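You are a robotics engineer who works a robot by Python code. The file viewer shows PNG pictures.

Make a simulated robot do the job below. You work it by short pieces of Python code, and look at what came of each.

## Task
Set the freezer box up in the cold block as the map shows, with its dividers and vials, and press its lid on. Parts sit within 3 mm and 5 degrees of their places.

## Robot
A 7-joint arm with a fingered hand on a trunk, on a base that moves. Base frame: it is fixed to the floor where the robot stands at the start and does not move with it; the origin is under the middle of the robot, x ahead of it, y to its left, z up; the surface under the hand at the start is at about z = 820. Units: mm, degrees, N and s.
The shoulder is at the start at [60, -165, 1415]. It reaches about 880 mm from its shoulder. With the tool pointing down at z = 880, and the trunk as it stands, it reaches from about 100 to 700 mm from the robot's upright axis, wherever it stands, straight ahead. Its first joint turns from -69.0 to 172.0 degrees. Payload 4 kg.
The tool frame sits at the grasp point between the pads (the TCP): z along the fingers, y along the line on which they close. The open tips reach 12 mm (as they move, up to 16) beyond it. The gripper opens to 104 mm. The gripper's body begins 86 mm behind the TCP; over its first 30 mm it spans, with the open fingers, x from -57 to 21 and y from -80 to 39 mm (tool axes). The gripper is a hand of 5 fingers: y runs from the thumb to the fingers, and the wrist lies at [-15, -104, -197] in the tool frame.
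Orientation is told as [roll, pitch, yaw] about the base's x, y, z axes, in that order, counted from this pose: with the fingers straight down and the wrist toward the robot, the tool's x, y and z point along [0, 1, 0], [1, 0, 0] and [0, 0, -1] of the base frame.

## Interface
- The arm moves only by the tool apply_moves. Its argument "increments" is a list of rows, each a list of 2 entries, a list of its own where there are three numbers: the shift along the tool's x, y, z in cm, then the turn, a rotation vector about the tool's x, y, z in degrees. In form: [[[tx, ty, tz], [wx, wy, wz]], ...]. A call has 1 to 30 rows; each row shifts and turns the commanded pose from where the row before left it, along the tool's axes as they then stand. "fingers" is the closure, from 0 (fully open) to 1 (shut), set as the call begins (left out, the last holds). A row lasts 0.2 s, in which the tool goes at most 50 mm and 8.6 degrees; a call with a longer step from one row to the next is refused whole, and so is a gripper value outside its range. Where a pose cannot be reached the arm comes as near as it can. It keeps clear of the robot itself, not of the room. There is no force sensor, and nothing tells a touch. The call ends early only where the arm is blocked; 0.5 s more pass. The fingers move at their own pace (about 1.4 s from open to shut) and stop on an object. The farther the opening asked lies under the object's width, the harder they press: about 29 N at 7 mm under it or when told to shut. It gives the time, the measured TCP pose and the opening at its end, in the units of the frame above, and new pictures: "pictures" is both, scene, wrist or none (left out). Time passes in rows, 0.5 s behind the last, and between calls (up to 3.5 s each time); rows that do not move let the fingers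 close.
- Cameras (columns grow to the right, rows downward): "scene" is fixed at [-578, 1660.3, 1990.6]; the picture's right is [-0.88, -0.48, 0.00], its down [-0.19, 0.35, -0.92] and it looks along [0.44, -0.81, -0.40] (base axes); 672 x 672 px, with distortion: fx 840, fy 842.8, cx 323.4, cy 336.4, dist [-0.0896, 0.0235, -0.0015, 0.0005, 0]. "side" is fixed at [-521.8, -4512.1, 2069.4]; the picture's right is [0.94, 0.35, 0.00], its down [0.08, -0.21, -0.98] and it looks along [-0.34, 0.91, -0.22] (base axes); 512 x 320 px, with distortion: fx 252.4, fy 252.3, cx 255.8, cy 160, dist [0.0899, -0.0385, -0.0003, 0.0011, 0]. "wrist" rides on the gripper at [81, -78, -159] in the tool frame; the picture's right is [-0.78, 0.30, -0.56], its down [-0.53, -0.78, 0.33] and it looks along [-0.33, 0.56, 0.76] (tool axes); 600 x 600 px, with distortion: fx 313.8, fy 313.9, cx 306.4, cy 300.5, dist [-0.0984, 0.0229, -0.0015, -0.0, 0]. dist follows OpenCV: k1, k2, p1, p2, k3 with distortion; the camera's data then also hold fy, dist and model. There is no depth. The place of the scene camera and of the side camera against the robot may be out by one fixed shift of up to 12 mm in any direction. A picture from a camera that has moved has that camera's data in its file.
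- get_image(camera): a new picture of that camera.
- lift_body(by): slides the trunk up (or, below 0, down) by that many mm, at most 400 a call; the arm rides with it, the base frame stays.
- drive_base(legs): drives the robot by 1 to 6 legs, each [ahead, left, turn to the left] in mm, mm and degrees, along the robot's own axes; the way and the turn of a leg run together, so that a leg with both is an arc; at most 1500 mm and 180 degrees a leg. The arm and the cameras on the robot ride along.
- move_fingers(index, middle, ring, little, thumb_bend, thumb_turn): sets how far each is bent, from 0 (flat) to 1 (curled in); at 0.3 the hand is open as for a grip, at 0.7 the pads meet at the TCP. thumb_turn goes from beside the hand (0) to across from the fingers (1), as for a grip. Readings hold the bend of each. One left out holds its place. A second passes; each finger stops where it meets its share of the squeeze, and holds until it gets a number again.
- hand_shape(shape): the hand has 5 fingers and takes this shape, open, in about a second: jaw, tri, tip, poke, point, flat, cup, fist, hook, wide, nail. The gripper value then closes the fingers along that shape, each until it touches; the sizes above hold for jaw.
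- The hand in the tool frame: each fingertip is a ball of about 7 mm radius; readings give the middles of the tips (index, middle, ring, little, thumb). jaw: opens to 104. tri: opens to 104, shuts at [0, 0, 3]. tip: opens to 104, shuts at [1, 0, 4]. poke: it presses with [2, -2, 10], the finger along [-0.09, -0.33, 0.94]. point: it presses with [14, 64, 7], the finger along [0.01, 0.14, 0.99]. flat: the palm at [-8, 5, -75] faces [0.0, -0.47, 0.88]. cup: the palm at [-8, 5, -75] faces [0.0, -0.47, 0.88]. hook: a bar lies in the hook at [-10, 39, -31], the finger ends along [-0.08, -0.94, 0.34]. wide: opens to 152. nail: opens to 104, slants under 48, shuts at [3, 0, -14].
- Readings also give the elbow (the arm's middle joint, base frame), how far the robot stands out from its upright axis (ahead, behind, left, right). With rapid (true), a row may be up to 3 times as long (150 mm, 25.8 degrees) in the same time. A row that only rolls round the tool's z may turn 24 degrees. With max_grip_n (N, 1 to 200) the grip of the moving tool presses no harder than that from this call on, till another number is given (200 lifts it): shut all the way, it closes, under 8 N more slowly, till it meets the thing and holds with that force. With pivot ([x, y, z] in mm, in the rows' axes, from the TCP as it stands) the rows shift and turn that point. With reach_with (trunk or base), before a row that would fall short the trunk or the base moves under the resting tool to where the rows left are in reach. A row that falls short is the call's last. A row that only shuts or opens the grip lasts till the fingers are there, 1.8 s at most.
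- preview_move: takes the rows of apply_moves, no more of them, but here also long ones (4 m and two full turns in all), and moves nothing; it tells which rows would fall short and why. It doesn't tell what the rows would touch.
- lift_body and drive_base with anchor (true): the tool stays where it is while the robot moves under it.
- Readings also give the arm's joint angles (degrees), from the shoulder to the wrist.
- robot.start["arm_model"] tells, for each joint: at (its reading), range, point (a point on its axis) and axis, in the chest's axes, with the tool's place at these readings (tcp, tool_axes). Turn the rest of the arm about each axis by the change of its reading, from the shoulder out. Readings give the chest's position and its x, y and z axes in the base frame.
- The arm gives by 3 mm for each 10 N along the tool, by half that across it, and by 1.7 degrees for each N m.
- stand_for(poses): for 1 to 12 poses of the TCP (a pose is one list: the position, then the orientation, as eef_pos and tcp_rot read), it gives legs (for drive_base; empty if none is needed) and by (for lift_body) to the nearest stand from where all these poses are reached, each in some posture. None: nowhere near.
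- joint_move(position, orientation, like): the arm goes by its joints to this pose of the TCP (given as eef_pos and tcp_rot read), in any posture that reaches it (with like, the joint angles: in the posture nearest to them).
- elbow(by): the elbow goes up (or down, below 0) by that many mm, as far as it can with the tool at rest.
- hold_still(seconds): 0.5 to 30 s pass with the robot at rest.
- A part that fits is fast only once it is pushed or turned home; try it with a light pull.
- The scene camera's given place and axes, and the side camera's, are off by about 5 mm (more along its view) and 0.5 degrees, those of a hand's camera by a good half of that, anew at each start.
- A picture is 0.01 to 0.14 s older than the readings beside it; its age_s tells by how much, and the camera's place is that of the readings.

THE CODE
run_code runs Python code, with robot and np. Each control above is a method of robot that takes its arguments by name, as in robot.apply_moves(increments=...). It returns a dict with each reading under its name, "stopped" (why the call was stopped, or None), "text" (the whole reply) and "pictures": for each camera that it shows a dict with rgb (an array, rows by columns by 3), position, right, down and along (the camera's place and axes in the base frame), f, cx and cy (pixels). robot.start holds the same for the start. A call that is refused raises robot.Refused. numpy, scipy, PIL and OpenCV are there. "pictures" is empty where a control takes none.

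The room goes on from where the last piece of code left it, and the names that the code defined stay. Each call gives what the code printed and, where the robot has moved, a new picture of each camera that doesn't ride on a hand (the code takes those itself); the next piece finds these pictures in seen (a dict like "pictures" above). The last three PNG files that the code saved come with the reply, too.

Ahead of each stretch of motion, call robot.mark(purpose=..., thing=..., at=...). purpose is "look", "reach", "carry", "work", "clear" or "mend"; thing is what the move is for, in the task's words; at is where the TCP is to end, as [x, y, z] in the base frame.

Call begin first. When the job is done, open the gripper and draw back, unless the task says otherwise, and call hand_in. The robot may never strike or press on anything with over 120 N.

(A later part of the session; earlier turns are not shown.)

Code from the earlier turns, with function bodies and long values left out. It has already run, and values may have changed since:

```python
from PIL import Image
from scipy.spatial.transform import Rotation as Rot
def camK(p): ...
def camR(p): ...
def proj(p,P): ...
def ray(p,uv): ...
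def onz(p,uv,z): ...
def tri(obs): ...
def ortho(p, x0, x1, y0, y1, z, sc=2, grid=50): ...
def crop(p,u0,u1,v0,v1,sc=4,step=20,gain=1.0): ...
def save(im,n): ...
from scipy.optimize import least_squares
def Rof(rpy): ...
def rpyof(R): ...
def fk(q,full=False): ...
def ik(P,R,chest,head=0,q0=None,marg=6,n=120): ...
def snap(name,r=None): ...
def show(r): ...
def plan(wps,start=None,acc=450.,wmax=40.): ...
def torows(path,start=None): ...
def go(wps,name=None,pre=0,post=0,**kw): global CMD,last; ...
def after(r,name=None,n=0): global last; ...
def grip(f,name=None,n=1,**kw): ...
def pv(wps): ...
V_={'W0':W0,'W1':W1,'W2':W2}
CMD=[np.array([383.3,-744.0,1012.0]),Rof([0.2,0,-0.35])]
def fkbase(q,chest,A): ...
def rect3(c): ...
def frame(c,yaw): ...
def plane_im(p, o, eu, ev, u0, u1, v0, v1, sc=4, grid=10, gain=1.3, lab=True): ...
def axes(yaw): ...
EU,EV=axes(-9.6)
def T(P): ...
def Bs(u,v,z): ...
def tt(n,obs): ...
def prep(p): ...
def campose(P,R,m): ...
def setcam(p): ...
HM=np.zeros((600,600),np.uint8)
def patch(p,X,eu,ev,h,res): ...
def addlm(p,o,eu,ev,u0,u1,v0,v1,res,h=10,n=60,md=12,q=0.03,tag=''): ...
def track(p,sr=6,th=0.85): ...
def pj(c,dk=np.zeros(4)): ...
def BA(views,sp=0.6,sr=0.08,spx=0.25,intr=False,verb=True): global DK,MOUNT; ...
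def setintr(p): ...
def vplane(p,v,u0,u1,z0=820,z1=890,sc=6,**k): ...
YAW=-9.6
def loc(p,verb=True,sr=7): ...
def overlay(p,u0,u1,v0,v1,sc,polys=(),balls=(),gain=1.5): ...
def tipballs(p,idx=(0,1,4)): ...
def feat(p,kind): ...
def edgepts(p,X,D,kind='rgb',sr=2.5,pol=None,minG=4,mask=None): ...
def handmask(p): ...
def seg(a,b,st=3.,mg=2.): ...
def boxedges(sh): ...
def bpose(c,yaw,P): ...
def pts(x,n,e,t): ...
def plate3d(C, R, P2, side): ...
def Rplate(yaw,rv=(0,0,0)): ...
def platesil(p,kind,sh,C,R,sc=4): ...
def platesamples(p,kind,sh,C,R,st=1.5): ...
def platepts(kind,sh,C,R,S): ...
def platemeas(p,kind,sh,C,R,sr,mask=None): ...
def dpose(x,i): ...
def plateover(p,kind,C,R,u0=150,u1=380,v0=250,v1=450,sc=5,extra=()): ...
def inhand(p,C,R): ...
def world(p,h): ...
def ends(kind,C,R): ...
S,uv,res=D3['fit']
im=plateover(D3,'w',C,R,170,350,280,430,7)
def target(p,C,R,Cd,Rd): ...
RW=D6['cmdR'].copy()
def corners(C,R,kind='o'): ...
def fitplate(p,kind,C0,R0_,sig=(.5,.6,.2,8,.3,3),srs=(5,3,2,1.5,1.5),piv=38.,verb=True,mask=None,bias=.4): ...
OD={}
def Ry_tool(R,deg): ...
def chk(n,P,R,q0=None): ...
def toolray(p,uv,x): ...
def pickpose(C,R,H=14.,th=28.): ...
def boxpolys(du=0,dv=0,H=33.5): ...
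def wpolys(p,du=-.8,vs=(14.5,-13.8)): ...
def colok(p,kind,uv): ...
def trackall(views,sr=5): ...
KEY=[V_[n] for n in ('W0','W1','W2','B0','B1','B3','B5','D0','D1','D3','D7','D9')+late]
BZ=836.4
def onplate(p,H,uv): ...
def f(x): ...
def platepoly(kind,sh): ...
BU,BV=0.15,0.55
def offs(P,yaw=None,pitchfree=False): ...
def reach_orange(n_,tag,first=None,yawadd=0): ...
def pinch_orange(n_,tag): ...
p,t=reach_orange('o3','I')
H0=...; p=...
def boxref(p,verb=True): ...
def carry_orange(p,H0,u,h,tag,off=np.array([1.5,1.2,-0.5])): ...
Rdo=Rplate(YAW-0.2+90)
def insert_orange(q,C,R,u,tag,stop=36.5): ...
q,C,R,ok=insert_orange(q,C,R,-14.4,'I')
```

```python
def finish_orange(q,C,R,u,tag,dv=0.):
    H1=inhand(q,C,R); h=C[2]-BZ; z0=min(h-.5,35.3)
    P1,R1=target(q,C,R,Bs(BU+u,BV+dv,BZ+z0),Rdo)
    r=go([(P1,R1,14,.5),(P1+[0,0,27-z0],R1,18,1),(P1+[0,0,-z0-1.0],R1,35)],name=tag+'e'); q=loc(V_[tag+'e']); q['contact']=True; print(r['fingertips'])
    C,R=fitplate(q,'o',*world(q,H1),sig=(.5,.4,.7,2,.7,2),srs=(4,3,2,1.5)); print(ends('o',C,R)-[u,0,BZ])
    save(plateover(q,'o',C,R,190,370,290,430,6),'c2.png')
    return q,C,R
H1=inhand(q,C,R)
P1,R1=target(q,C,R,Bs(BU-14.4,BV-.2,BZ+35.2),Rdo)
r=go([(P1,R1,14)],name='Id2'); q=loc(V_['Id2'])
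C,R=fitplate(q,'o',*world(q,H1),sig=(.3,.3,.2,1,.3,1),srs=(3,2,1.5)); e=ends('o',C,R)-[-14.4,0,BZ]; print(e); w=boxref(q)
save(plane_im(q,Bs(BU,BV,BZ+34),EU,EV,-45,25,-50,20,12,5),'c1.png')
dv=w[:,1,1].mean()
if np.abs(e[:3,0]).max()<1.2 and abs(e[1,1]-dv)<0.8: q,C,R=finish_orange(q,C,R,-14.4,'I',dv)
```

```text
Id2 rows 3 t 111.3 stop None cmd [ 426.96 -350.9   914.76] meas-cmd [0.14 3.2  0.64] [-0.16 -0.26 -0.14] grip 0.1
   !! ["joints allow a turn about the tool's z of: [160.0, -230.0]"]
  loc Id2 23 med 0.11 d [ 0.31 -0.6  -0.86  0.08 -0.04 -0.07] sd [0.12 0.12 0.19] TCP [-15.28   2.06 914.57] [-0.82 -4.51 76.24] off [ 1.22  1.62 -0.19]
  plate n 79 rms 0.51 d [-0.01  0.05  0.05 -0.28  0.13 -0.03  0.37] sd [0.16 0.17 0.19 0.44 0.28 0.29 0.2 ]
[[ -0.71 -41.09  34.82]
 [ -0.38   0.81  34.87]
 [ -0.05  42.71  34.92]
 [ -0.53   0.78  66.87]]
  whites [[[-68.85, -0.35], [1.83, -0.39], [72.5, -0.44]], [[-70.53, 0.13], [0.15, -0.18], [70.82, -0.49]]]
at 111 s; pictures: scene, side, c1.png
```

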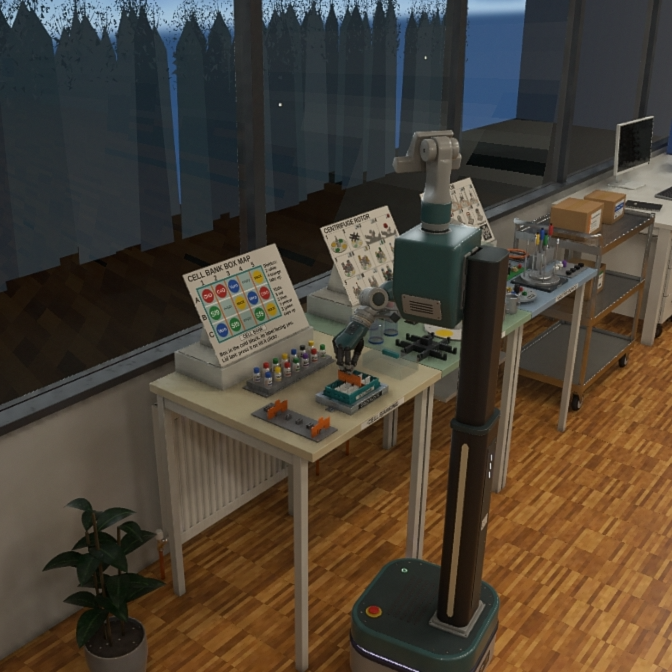

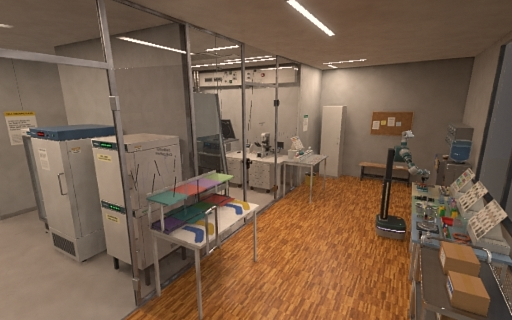

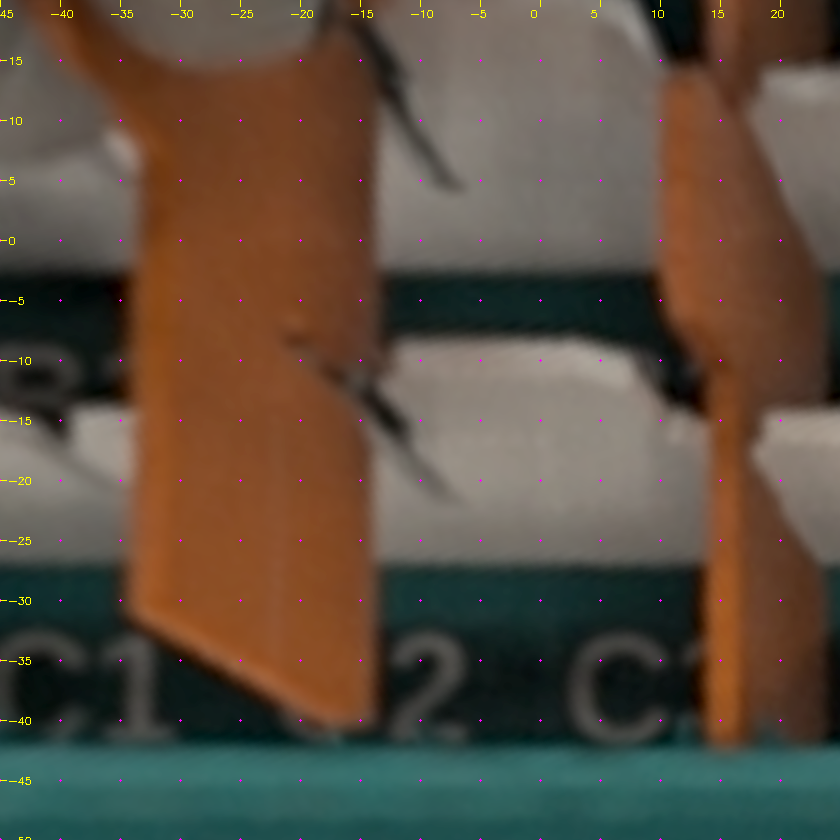

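```python
q,C,R=finish_orange(q,C,R,-14.35,'I',0.0)
boxref(q)
```

```text
Ie rows 8 t 113.1 stop None cmd [ 426.1  -351.4   878.89] meas-cmd [1.7  1.8  0.11] [-0.42 -0.18  0.02] grip 0.2
   !! ["joints allow a turn about the tool's z of: [150.0, -230.0]"]
  loc Ie 23 med 0.11 d [-0.33 -0.49 -0.12  0.08 -0.07  0.04] sd [0.11 0.12 0.16] TCP [-14.66   2.48 879.03] [-0.68 -4.54 76.76] off [2.39 1.44 0.13]
[[8.3, 4.2, 2.6], [-8.2, 6.0, 2.9], [-25.2, -3.5, -65.5], [-37.3, -5.3, -70.9], [-1.0, -7.3, 2.5]]
  plate n 46 rms 0.35 d [ 0.22  0.05  0.41 -0.59  0.35 -0.76 -0.14] sd [0.26 0.27 0.47 0.7  0.66 0.57 0.27]
[[  0.01 -40.77   0.04]
 [  0.51   1.12  -0.26]
 [  1.    43.02  -0.56]
 [  0.04   1.36  31.73]]
  whites [[[-70.67, 0.06], [-0.0, -0.04], [70.67, -0.14]], [[-70.29, 0.52], [0.38, 0.25], [71.05, -0.02]]]
at 113 s; pictures: scene, side, c2.png
```

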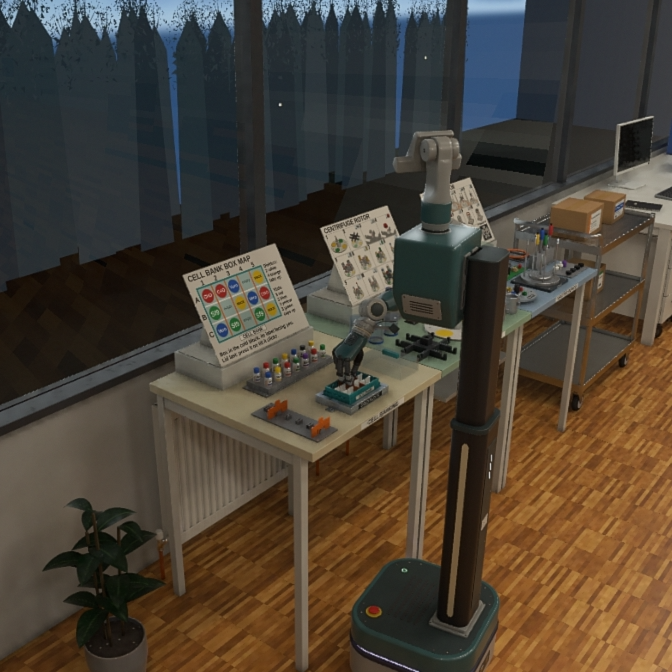

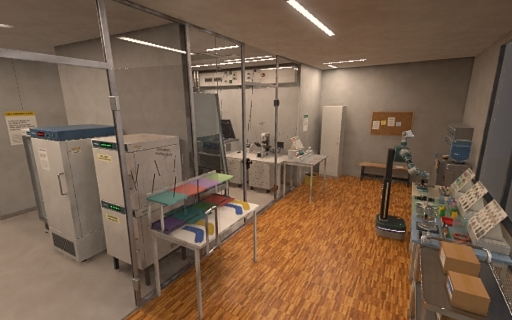

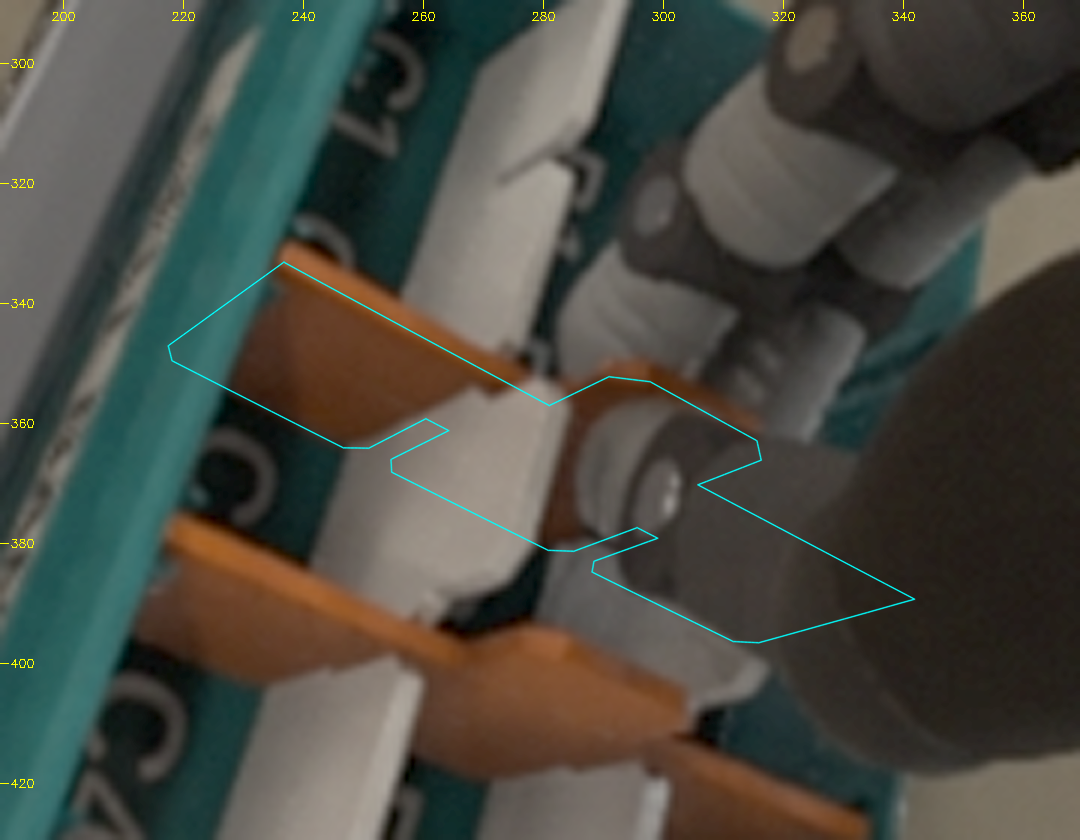

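```python
def offs(P,yaw=None):
    ps=[p for p in V_.values() if 'cmd' in p and 'P' in p and (not p.get('contact')) and abs(rpyof(p['cmdR'])[0])<10]
    n=len(ps)
    w=np.array([(np.exp(-np.sum((p['cmd']-P)**2)/2/90**2-(0 if yaw is None else (rpyof(p['cmdR'])[2]-yaw)**2/2/30**2))+1e-3)*0.85**(n-i) for i,p in enumerate(ps)])
    return (w[:,None]*np.array([p['P']-p['cmd'] for p in ps])).sum(0)/w.sum()
print(offs(OD['o4'][0],YAW))
robot.mark(purpose='clear',thing='orange divider',at=(q['P']+[0,0,40]).tolist())
r=grip(0.86)
p,t=reach_orange('o4','J',first=(CMD[0]+[0,0,42],None,120,18))
if abs(t[0,0]+t[1,0])/2<1.3 and 38<t[:2,2].mean()<41.5: p,H0=pinch_orange('o4','J')
```

```text
[ 0.12  0.77 -0.4 ]
None rows 1 t 114.6 stop None cmd [ 426.1  -351.4   878.89] meas-cmd [2.2  2.   0.01] [-0.44 -0.28  0.01] grip 16.0
   !! ["joints allow a turn about the tool's z of: [150.0, -230.0]"]
Ja rows 18 t 118.6 stop None cmd [ 555.51 -152.78  870.11] meas-cmd [-0.51  0.88  0.69] [ 0.   -0.02  0.22] grip 16.1
   !! ["joints allow a turn about the tool's z of: [20.0, -250.0]"]
  loc Ja 156 med 0.04 d [ 0.18 -0.33  0.34 -0.03  0.05  0.  ] sd [0.12 0.12 0.1 ] TCP [-230.74   95.62  871.32] [-0.23 -3.67 -7.8 ] off [0.84 0.34 1.21]
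[[7.4, 13.6, 3.8], [-7.8, 14.3, 2.9], [-25.6, -6.7, -56.0], [-35.5, -7.9, -61.7], [-0.7, -14.6, 3.5]]
tips in plate frame [[-7.5, 14.4, 42.7], [7.6, 15.5, 43.7], [1.5, -13.5, 41.1]]
at 119 s; pictures: scene, side
```

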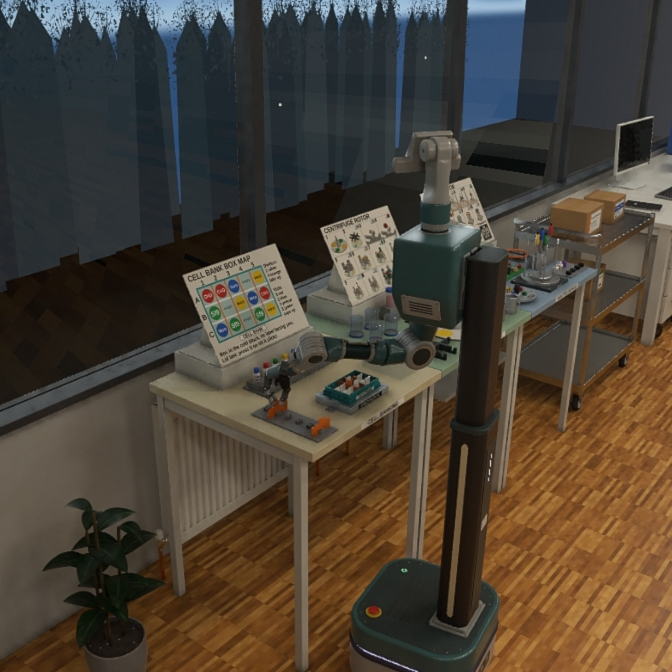

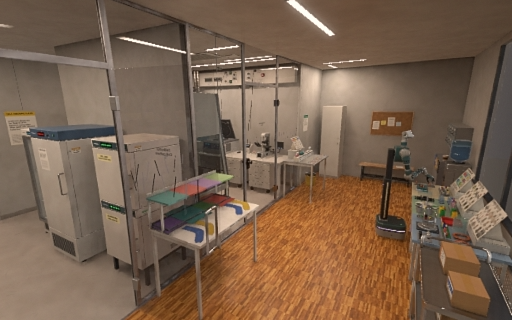

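```python
r=go([(CMD[0]+[0,0,-2.0],None,15)])
p,H0=pinch_orange('o4','J'); print(H0[0])
C,R=world(p,H0); t=np.array([R.T@(p['P']+p['R']@p['tips'][i]-C) for i in (0,1,4)]); print(t)
if 37.5<t[:2,2].mean()<42 and abs(t[2,0])<3:
    # the plate turns about 2.5 degrees more when it leaves the clip
    Rz=Rot.from_euler('z',2.0,degrees=True).as_matrix(); H0=inhand(p,C,Rz@R)
    q,C,R=carry_orange(p,H0,-43.4,39,'J',off=np.array([1.1,1.3,0.1]))
```

```text
None rows 1 t 119.2 stop None cmd [ 555.51 -152.78  868.11] meas-cmd [ 0.69  0.78 -0.51] [0.02 0.08 0.12] grip 16.1
   !! ["joints allow a turn about the tool's z of: [20.0, -250.0]"]
Jb rows 1 t 120.7 stop None cmd [ 555.51 -152.78  868.11] meas-cmd [ 0.19  0.78 -0.31] [ 0.   -0.02  0.12] grip 2.2
   !! ["joints allow a turn about the tool's z of: [20.0, -250.0]"]
  loc Jb 155 med 0.03 d [-0.39  0.16  0.52 -0.    0.05  0.05] sd [0.13 0.13 0.1 ] TCP [-231.23   95.43  869.04] [-0.24 -3.66 -7.84] off [0.74 0.85 0.94]
[[8.8, 5.3, 3.2], [-9.8, 5.7, 3.9], [-25.6, -7.2, -59.8], [-35.8, -6.6, -66.0], [-0.2, -6.2, 1.9]]
  plate n 73 rms 0.34 d [ 0.6   1.17  0.01 -1.15  0.02  1.07  0.1 ] sd [0.22 0.23 0.1  0.65 0.1  0.18 0.27]
[[-272.45   93.81  825.7 ]
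 [-230.56   94.47  825.75]
 [-188.66   95.13  825.79]
 [-230.6    95.25  857.74]]
[-0.63 -3.2  43.18]
[[-9.64  4.79 40.54]
 [ 8.95  5.53 39.95]
 [-0.47 -6.64 40.85]]
Jc rows 18 t 124.7 stop None cmd [ 429.41 -323.22  918.59] meas-cmd [ 0.49  0.72 -0.39] [-0.12 -0.16  0.11] grip 1.6
   !! ["joints allow a turn about the tool's z of: [160.0, -230.0]"]
  loc Jc 29 med 0.16 d [ 0.26  0.1   0.79  0.08 -0.07 -0.09] sd [0.1  0.18 0.27] TCP [-41.74   0.58 919.12] [-0.38 -5.08 78.98] off [1.72 0.28 0.53]
[[9.1, 4.8, 2.9], [-9.8, 5.7, 3.9], [-24.8, -5.2, -65.1], [-36.1, -6.4, -70.4], [0.6, -7.1, 1.8]] [21.1, 57.4, -57.0, 123.6, 66.7, -45.6, -30.5]
  plate n 83 rms 0.42 d [-0.08 -0.41 -0.01 -0.12  0.32 -0.21  0.11] sd [0.2  0.23 0.2  0.61 0.36 0.28 0.25]
[[-42.39 -41.23  39.49]
 [-42.02   0.67  39.42]
 [-41.65  42.57  39.36]
 [-42.08   0.72  71.42]]
  whites [[[-70.43, 0.36], [0.25, 0.23], [70.92, 0.09]], [[-70.44, 0.29], [0.23, 0.1], [70.9, -0.08]]]
at 125 s; pictures: scene, side, c1.png, c2.png
```

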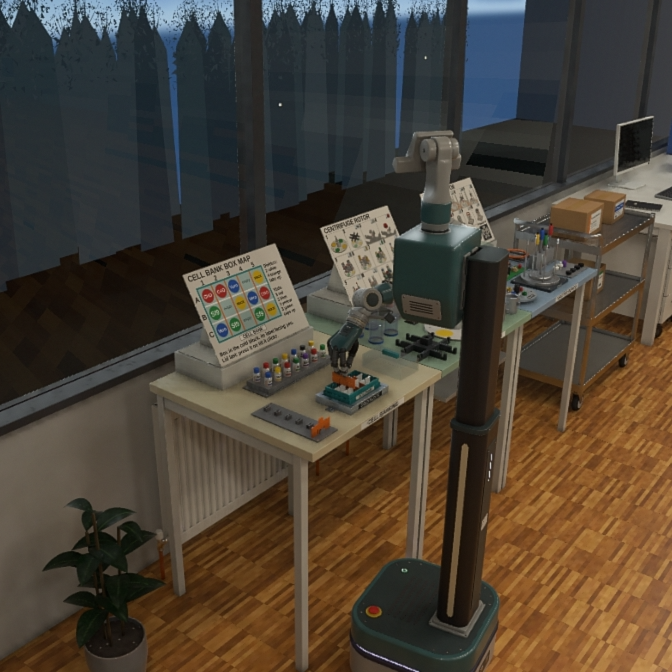

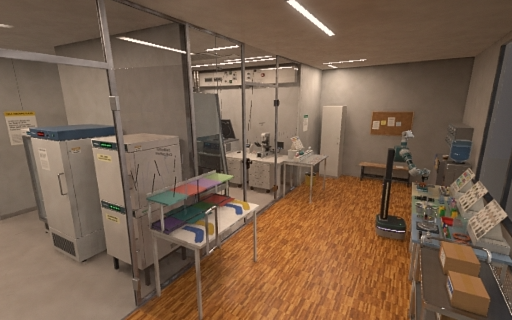

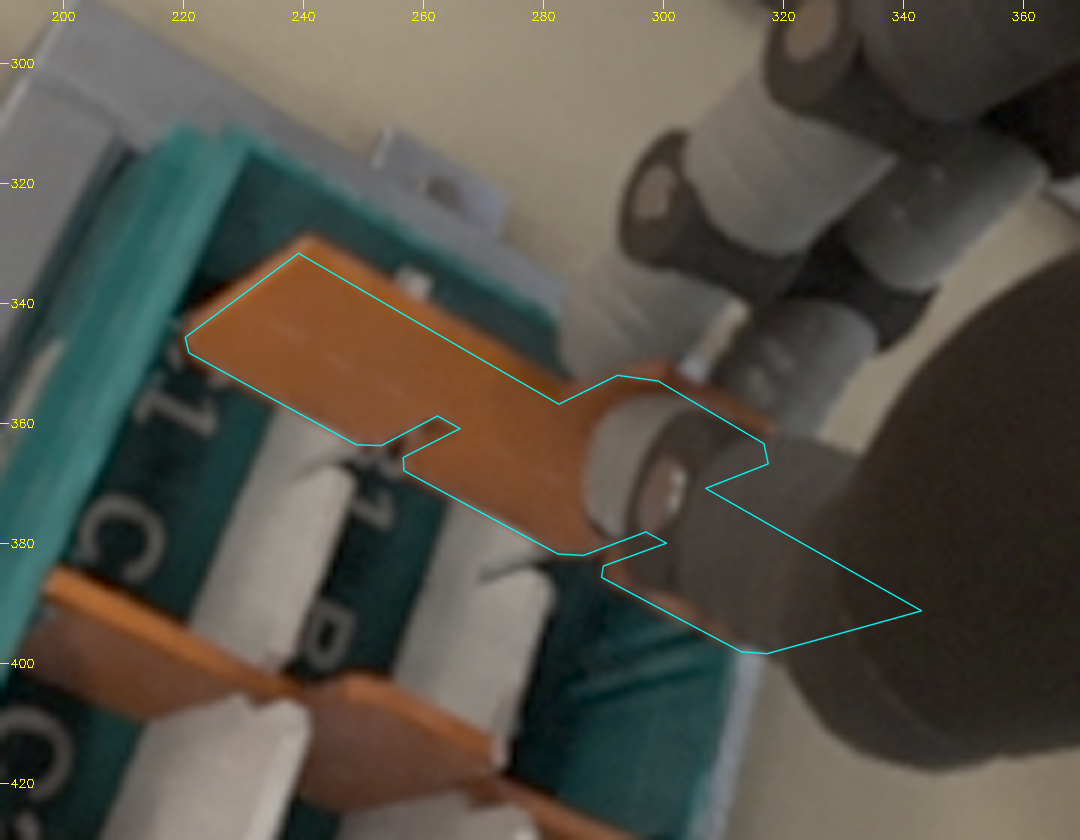

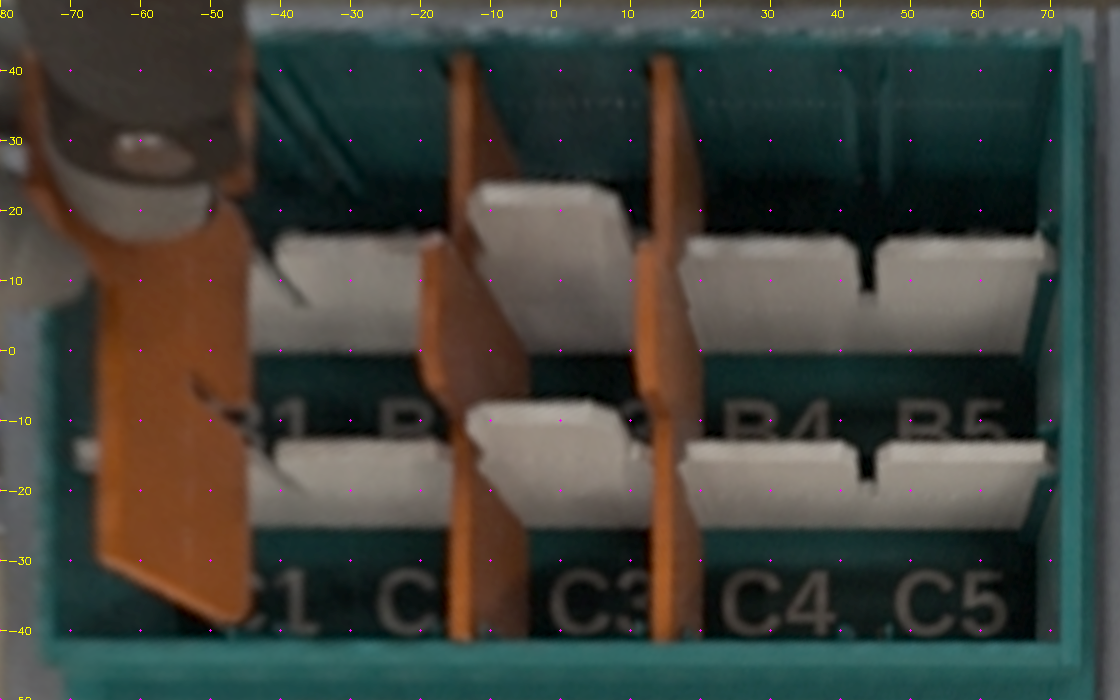

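```python
q,C,R=finish_orange(q,C,R,-42.95,'J',0.3)
boxref(q)
```

```text
Je rows 9 t 126.8 stop None cmd [ 429.12 -322.31  878.17] meas-cmd [-0.02  1.61  1.53] [-0.07  0.12  0.23] grip 1.6
   !! ["joints allow a turn about the tool's z of: [140.0, -230.0]"]
  loc Je 24 med 0.12 d [ 0.24 -0.46 -0.1   0.06 -0.13 -0.11] sd [0.08 0.09 0.17] TCP [-42.33  -0.07 879.15] [-0.27 -5.17 79.39] off [1.47 0.07 0.98]
[[9.1, 4.8, 2.9], [-9.8, 5.7, 3.9], [-24.8, -5.2, -65.1], [-36.1, -6.4, -70.4], [0.6, -7.1, 1.8]]
  plate n 48 rms 0.29 d [ 0.93 -0.08  0.77 -0.37  0.15 -0.14 -0.27] sd [0.27 0.29 0.48 0.63 0.68 0.48 0.27]
[[  0.42 -41.14   0.48]
 [  0.58   0.76   0.22]
 [  0.75  42.66  -0.04]
 [  0.37   0.96  32.22]]
  whites [[[-69.93, 0.93], [0.74, 0.58], [71.41, 0.23]], [[-70.04, 0.8], [0.63, 0.59], [71.31, 0.38]]]
at 127 s; pictures: scene, side, c2.png
```

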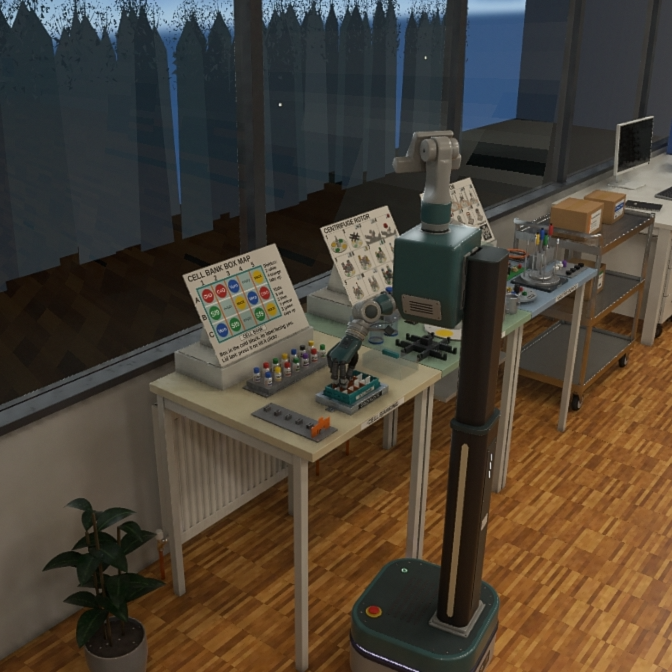

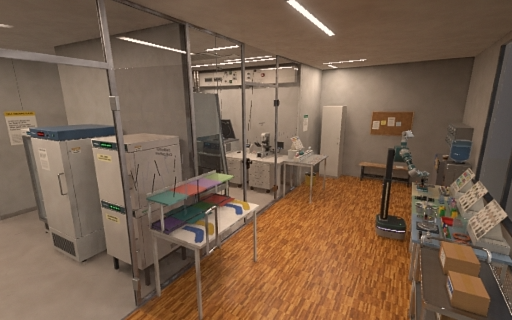

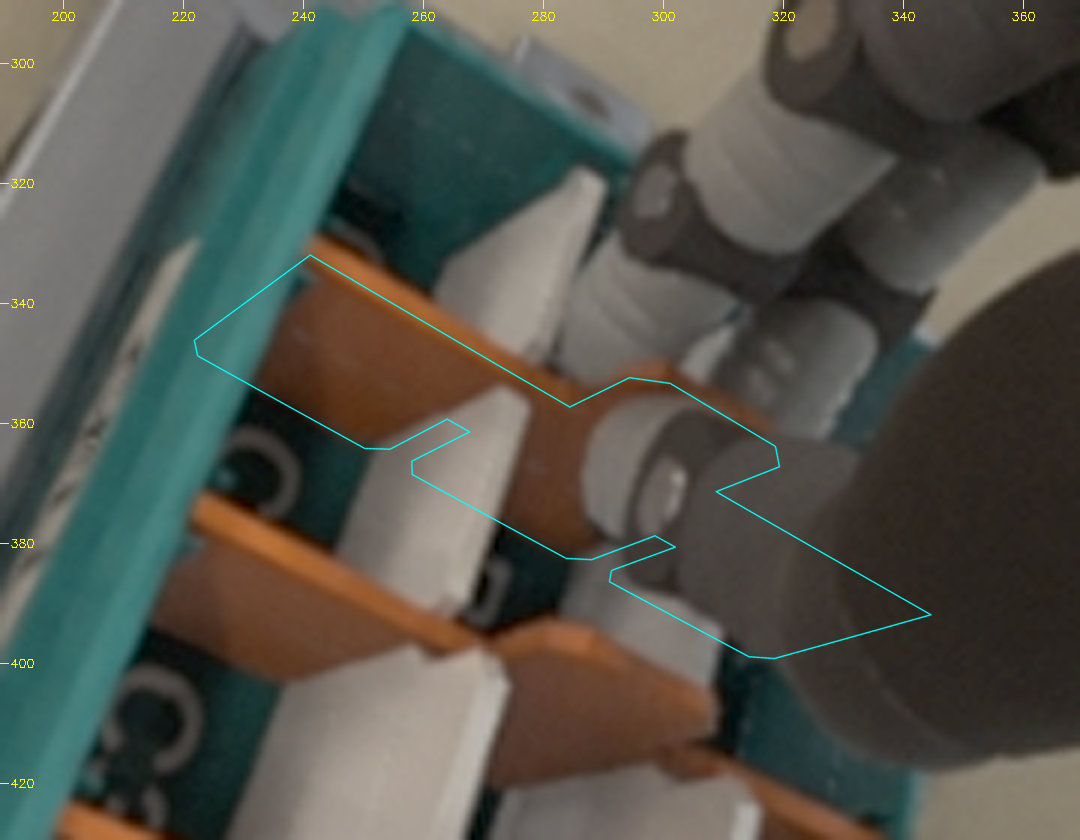

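```python
robot.mark(purpose='clear',thing='orange divider',at=(q['P']+[0,0,40]).tolist())
r=grip(0.86)
C,R=OD['o1']; OD['o1']=(C-[0,0,0.5],R)
p,t=reach_orange('o1','K',first=(CMD[0]+[0,0,42],None,120,18))
OD['o1']=(C,R); t[:,2]-=0.5
if abs(t[0,0]+t[1,0])/2<1.4 and 38.5<t[:2,2].mean()<41.8:
    p,H0=pinch_orange('o1','K'); C,R=world(p,H0); t=np.array([R.T@(p['P']+p['R']@p['tips'][i]-C) for i in (0,1,4)]); print(t)
    if 37.5<t[:2,2].mean()<42 and abs(t[2,0])<3:
        Rz=Rot.from_euler('z',1.0,degrees=True).as_matrix(); H0=inhand(p,C,Rz@R)
        q,C,R=carry_orange(p,H0,43.8,39,'K',off=np.array([1.3,0.8,0.3]))
```

```text
None rows 1 t 128.3 stop None cmd [ 429.12 -322.31  878.17] meas-cmd [0.18 1.91 1.33] [-0.19  0.04  0.22] grip 13.2
   !! ["joints allow a turn about the tool's z of: [140.0, -230.0]"]
Ka rows 18 t 132.3 stop None cmd [ 398.91 -124.17  869.22] meas-cmd [-0.71  2.07 -1.12] [-0.13 -0.31  0.32] grip 13.2
   !! ["joints allow a turn about the tool's z of: [20.0, -300.0]"]
  loc Ka 199 med 0.04 d [ 0.19  0.11  0.72 -0.06 -0.01 -0.  ] sd [0.14 0.12 0.1 ] TCP [-234.17  -64.16  868.33] [-0.38 -3.99 -7.71] off [ 0.48  1.76 -0.89]
[[8.9, 13.6, 4.1], [-7.8, 14.4, 3.9], [-25.4, -7.2, -55.4], [-37.0, -7.9, -61.8], [0.0, -14.6, 2.6]]
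tips in plate frame [[-9.6, 14.7, 40.2], [7.1, 15.3, 40.6], [-1.0, -13.6, 39.2]]
Kb rows 1 t 133.2 stop None cmd [ 398.91 -124.17  869.22] meas-cmd [-0.91  2.07 -0.92] [-0.12 -0.21  0.22] grip 0.0
   !! ["joints allow a turn about the tool's z of: [20.0, -300.0]"]
  loc Kb 199 med 0.04 d [ 0.2   0.05  0.71 -0.06 -0.03  0.03] sd [0.14 0.12 0.1 ] TCP [-234.03  -64.37  868.52] [-0.35 -3.95 -7.7 ] off [ 0.25  1.66 -0.7 ]
[[7.6, 4.9, 4.6], [-8.4, 7.4, 3.2], [-24.7, -7.8, -55.7], [-35.8, -7.5, -63.2], [0.0, -5.2, 2.8]]
  plate n 71 rms 0.25 d [ 1.16  1.73 -0.   -2.41  0.04 -4.06 -0.22] sd [0.18 0.25 0.1  0.65 0.1  0.18 0.24]
[[-274.13  -64.95  825.66]
 [-232.25  -66.09  825.77]
 [-190.36  -67.23  825.88]
 [-232.28  -64.07  857.71]]
[[-9.74  3.42 38.78]
 [ 6.09  6.66 40.61]
 [-1.54 -6.36 39.28]]
Kc rows 19 t 137.5 stop None cmd [ 413.44 -409.44  917.85] meas-cmd [0.66 1.34 1.85] [-0.12 -0.19  0.14] grip 0.0
   !! ["joints allow a turn about the tool's z of: [10.0, -210.0]"]
  loc Kc 20 med 0.12 d [ 0.12 -0.12 -0.7   0.07 -0.03 -0.11] sd [0.15 0.2  0.3 ] TCP [ 45.55  -1.02 918.69] [-0.43 -7.29 82.47] off [1.56 0.7  0.84]
[[8.9, 2.8, 3.4], [-9.9, 5.4, 3.1], [-25.5, -3.9, -66.1], [-36.9, -4.8, -70.3], [0.9, 2.0, 0.8]] [26.7, 74.3, -66.5, 121.0, 96.0, -34.2, -60.1]
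  plate n 8 rms 0.78 d [ 0.01  0.18  0.01 -0.    0.02 -2.89  0.09] sd [0.7  0.52 0.2  1.24 0.4  0.87 0.37]
[[ 41.48 -41.48  39.48]
 [ 43.89   0.35  39.55]
 [ 46.29  42.18  39.62]
 [ 43.73   0.31  71.55]]
  whites [[[-70.67, -0.24], [-0.0, -0.36], [70.67, -0.47]], [[-70.16, -0.01], [0.51, -0.29], [71.18, -0.56]]]
at 138 s; pictures: scene, side, c1.png, c2.png
```

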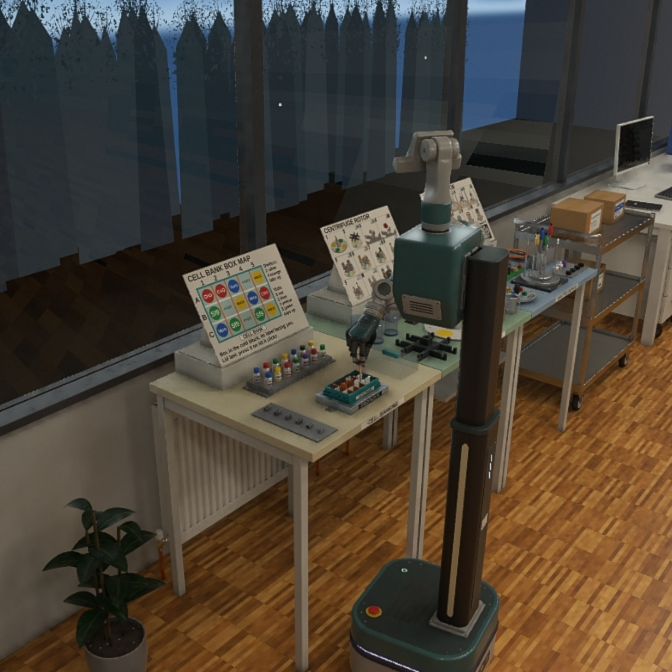

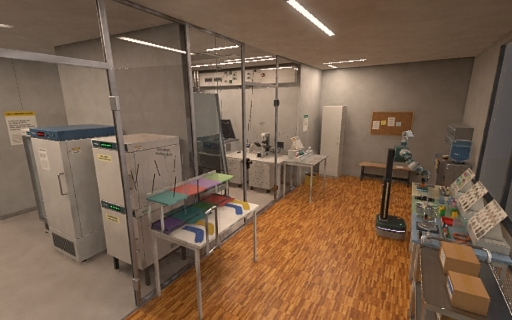

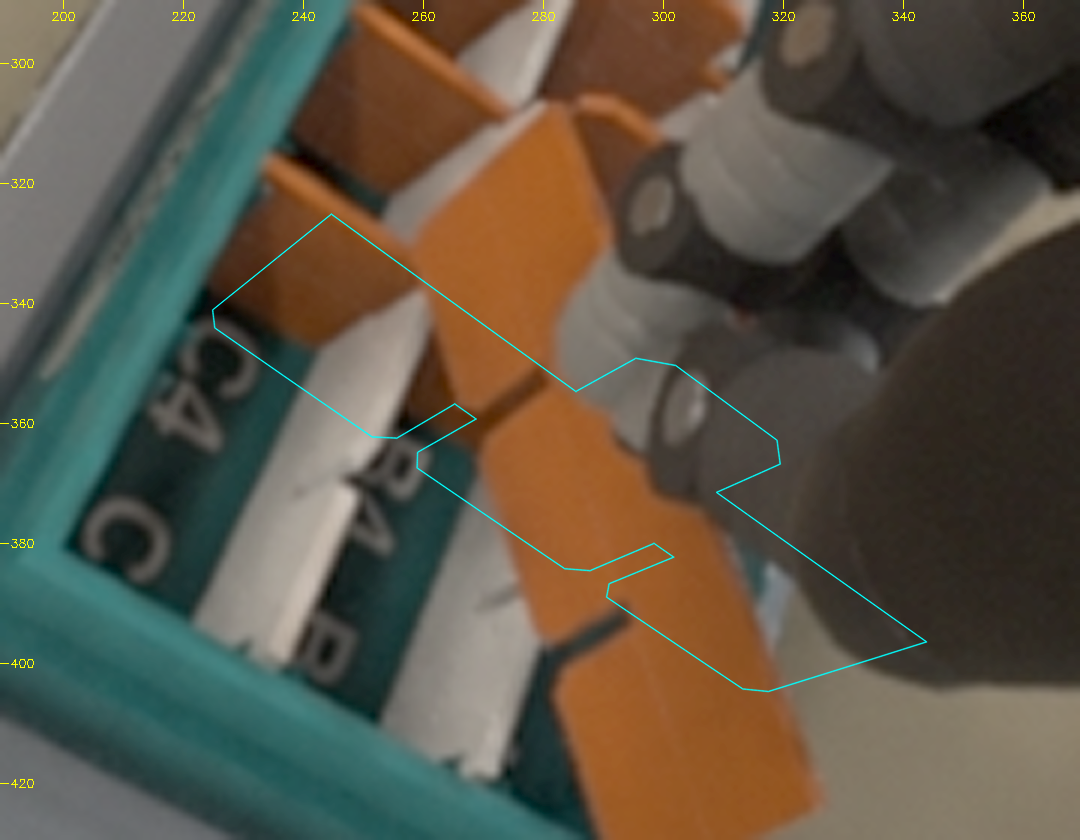

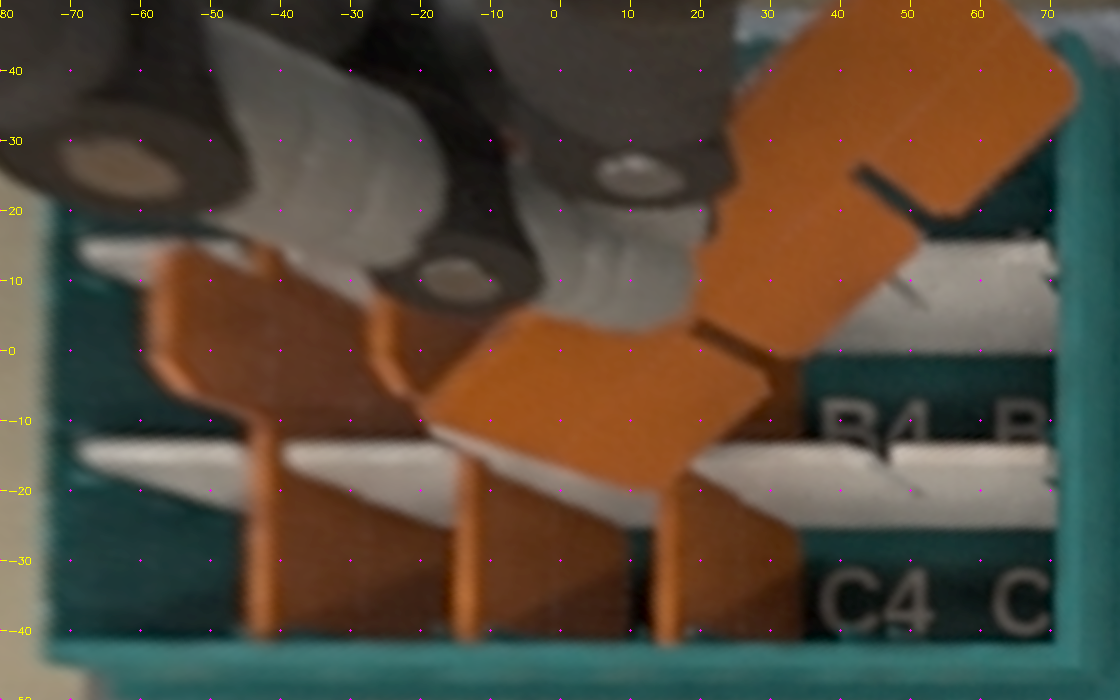

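```python
import inspect
r=robot.get_image(camera='wrist')
print(r['text'][:1500])
```

```text
taken
at 138 s; pictures: none, as the robot has not moved
```

```python
p=snap('Kd')
print(p.keys())
p['cmd']=V_['Kc']['cmd'];p['cmdR']=V_['Kc']['cmdR']
loc(p)
from PIL import Image
Image.fromarray(p['rgb']).resize((1200,1200),Image.LANCZOS).save('w.png')
im=crop(p,150,420,230,460,sc=5)
save(im,'c.png')
s=robot.get_image(camera='scene')['pictures']['scene']
print(last['text'])
```

```text
dict_keys(['position', 'right', 'down', 'along', 'f', 'cx', 'cy', 'fy', 'dist', 'model', 'age_s', 'rgb', 'name'])
Traceback (most recent call last):
  File "code84", line 4, in <module>
    loc(p)
    ~~~^^^
  File "code25", line 5, in loc
    prep(p)
    ~~~~^^^
  File "code23", line 8, in prep
    Rc=camR(p); R1=CR0.T@Rc; R2=Rof(p['rot']).T
                                    ~^^^^^^^
KeyError: 'rot'
at 138 s; pictures: none, as the robot has not moved
```

```python
print(V_['Kc'].keys())
for k in ('rot','pos','eef','tips'):
    if k in V_['Kc']: p[k]=V_['Kc'][k]
for k in V_['Kc']:
    if k not in p and k not in ('P','R'): print('missing',k)
from PIL import Image
Image.fromarray(p['rgb']).resize((1200,1200),Image.LANCZOS).save('w.png')
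im=crop(p,150,420,230,460,sc=5)
save(im,'c.png')
s=robot.get_image(camera='scene')['pictures']['scene']
print(last['text'])
```

```text
dict_keys(['position', 'right', 'down', 'along', 'f', 'cx', 'cy', 'fy', 'dist', 'model', 'age_s', 'rgb', 'name', 'eef', 'rot', 'tips', 'cmd', 'cmdR', 'q', 'chest', 'chestA', 'raw', 'Rm', 'Pm', 'P', 'R', 'gray', 'obs', 'For', 'Frgb'])
missing q
missing chest
missing chestA
missing Rm
missing Pm
missing gray
missing obs
missing For
missing Frgb
time_s: 137.5
eef_pos: [414.1, -408.1, 919.7]
tcp_rot: [-0.4, -7.2, 82.6]
grip_width: 0.0
shape: tri
bend: [0.71, 0.71, 1.0, 1.0, 0.7, 1.0]
fingertips: [[8.9, 2.8, 3.4], [-9.9, 5.4, 3.1], [-25.5, -3.9, -66.1], [-36.9, -4.8, -70.3], [0.9, 2.0, 0.8]]
joint angles: [26.7, 74.3, -66.5, 121.0, 96.0, -34.2, -60.1]
elbow: [209.1, -746.9, 1239.8]
joints allow a turn about the tool's z of: [10.0, -210.0]
trunk travel left (down, up): [-830.0, 80.0]
robot x, y, heading: [95.6, -256.5, -0.3]
stands out: [379.0, 240.0, 240.0, 564.0]
chest position: [100.1, -261.6, 1335.0]
chest axes: [[1.0, -0.006, -0.0012], [0.006, 1.0, 0.0034], [0.0011, -0.0034, 1.0]]
at 138 s; pictures: w.png, c.png
```

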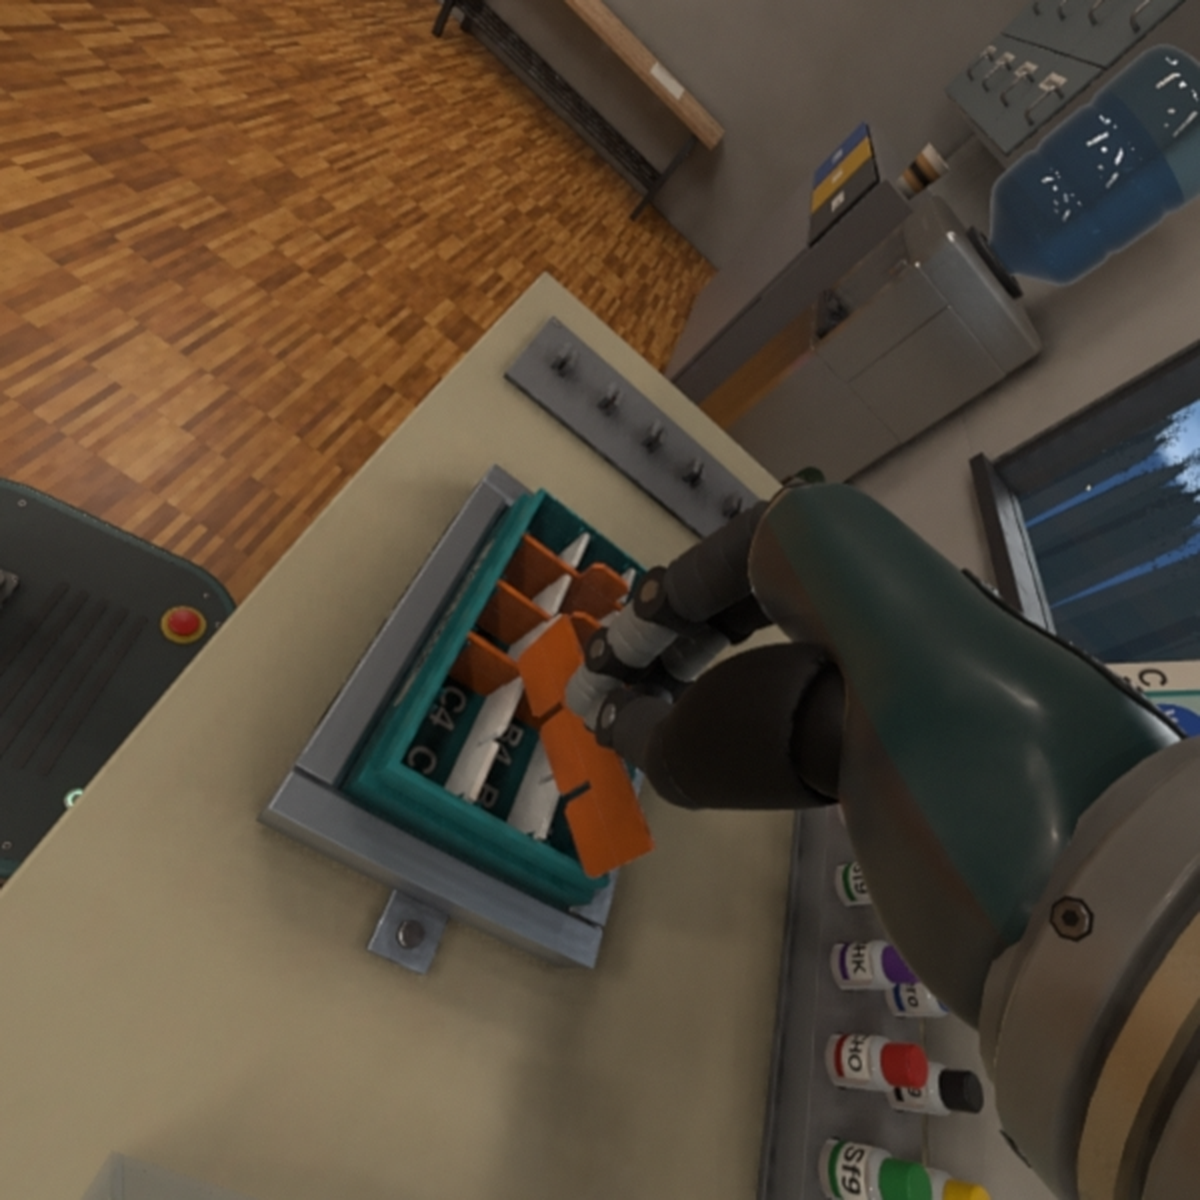

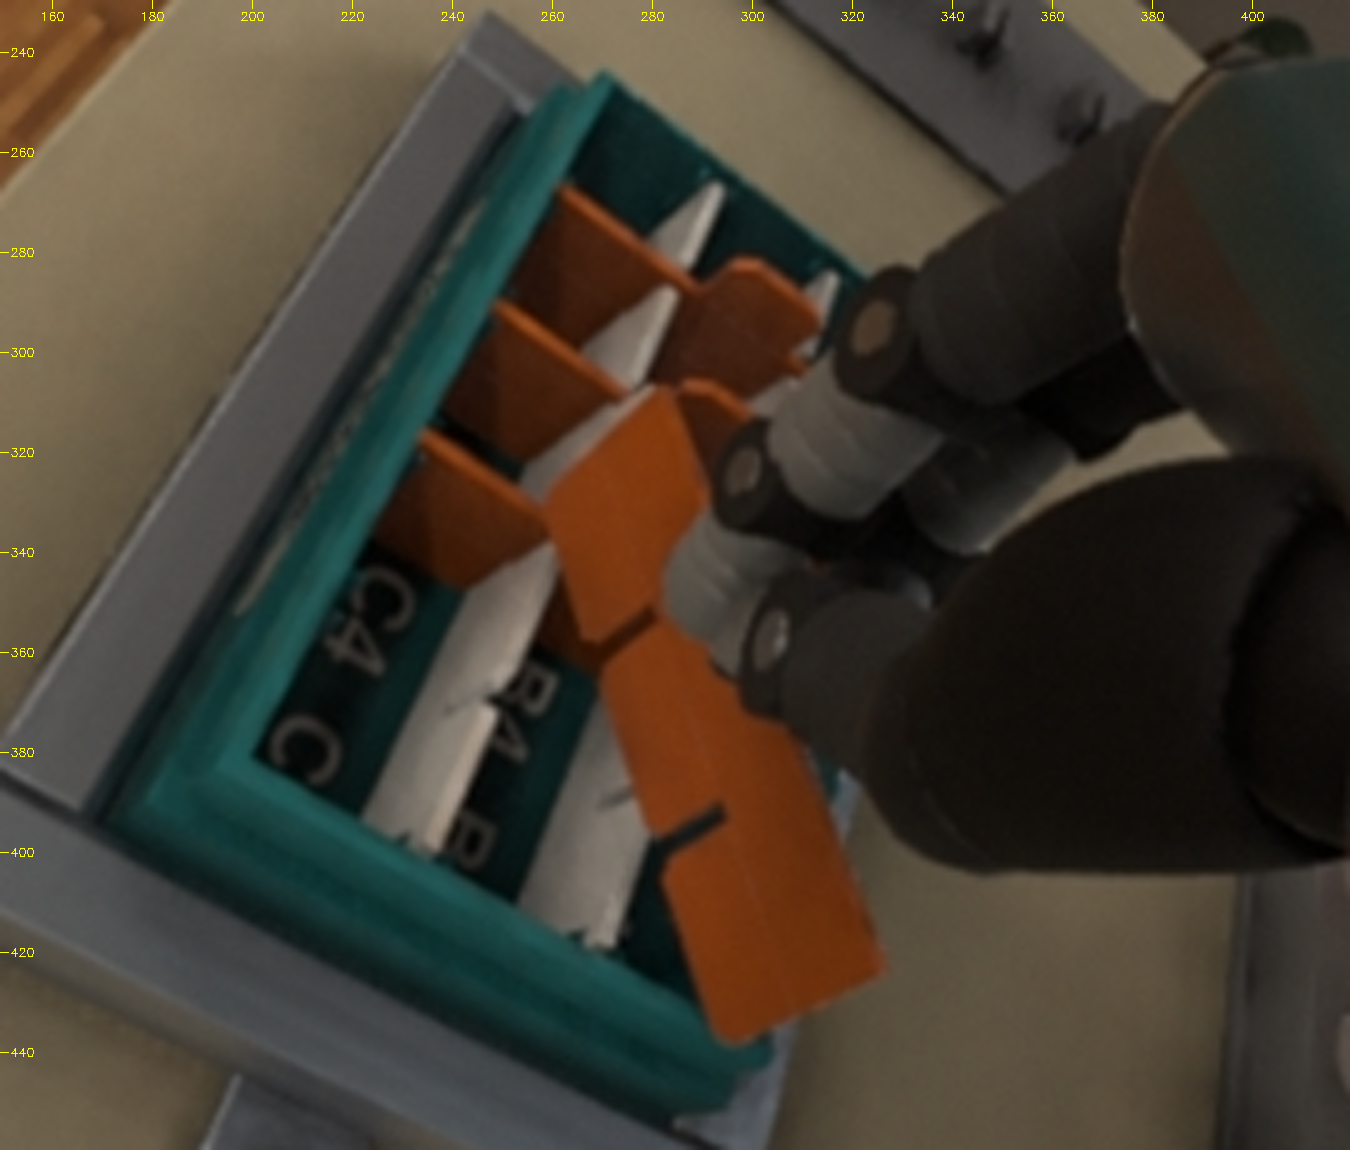

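```python
for k in ('q','chest','chestA'): p[k]=V_['Kc'][k]
loc(p)
print(T(p['P']), rpyof(p['R']))
print(Rdo, Rplate(0))
import dis
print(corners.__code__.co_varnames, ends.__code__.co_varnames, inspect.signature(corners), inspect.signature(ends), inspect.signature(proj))
from scipy.optimize import least_squares
from scipy.spatial.transform import Rotation as Rot_
loc_pts=np.array([[-41.9,0,32],[41.9,0,32],[-14.5,0,16],[14.5,0,16],[-14.5,0,0],[14.5,0,0],[-41,0,1],[41,0,1]])
pix=np.array([[282.7,306.7],[326.5,423.5],[279.8,352.5],[294,391.7],[269,361],[281,401.5],[258.5,330],[296.5,437.5]])
def res(x):
    R=Rot_.from_rotvec(x[3:]).as_matrix()
    W=x[:3]+loc_pts@R.T
    return (np.array([proj(p,w) for w in W])-pix).ravel()
for yaw0 in (45,90-9.6,20):
    R0=Rot_.from_euler('z',yaw0-90,degrees=True)
    x0=np.r_[Bs(45,0,876),R0.as_rotvec()]
    s_=least_squares(res,x0)
    print(np.round(T(s_.x[:3]),1), np.round(Rot_.from_rotvec(s_.x[3:]).as_matrix(),2), np.round(s_.fun,1))
```

```text
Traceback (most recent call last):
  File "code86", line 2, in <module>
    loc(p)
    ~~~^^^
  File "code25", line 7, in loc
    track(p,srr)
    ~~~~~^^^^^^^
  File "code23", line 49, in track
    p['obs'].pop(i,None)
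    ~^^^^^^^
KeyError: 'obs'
at 138 s; pictures: none, as the robot has not moved
```

```python
p['obs']={}
loc(p)
print(T(p['P']), rpyof(p['R']))
print(Rdo, Rplate(0))
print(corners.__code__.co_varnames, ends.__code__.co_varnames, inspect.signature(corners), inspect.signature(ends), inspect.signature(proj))
from scipy.optimize import least_squares
from scipy.spatial.transform import Rotation as Rot_
loc_pts=np.array([[-41.9,0,32],[41.9,0,32],[-14.5,0,16],[14.5,0,16],[-14.5,0,0],[14.5,0,0],[-41,0,1],[41,0,1]])
pix=np.array([[282.7,306.7],[326.5,423.5],[279.8,352.5],[294,391.7],[269,361],[281,401.5],[258.5,330],[296.5,437.5]])
def res(x):
    R=Rot_.from_rotvec(x[3:]).as_matrix()
    W=x[:3]+loc_pts@R.T
    return (np.array([proj(p,w) for w in W]).reshape(-1,2)-pix).ravel()
for yaw0 in (45,90-9.6,20):
    R0_x=Rot_.from_euler('z',yaw0-90,degrees=True)
    x0=np.r_[Bs(45,0,876),R0_x.as_rotvec()]
    s_=least_squares(res,x0)
    print(np.round(T(s_.x[:3]),1), np.round(Rot_.from_rotvec(s_.x[3:]).as_matrix(),2), np.round(s_.fun,1))
```

```text
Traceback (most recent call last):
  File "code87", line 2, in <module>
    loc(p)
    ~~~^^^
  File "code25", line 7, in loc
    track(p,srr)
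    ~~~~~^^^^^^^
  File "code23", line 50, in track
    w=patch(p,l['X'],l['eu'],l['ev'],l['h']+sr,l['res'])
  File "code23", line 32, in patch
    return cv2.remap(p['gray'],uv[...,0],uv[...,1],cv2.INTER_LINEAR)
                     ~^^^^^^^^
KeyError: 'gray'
at 138 s; pictures: none, as the robot has not moved
```

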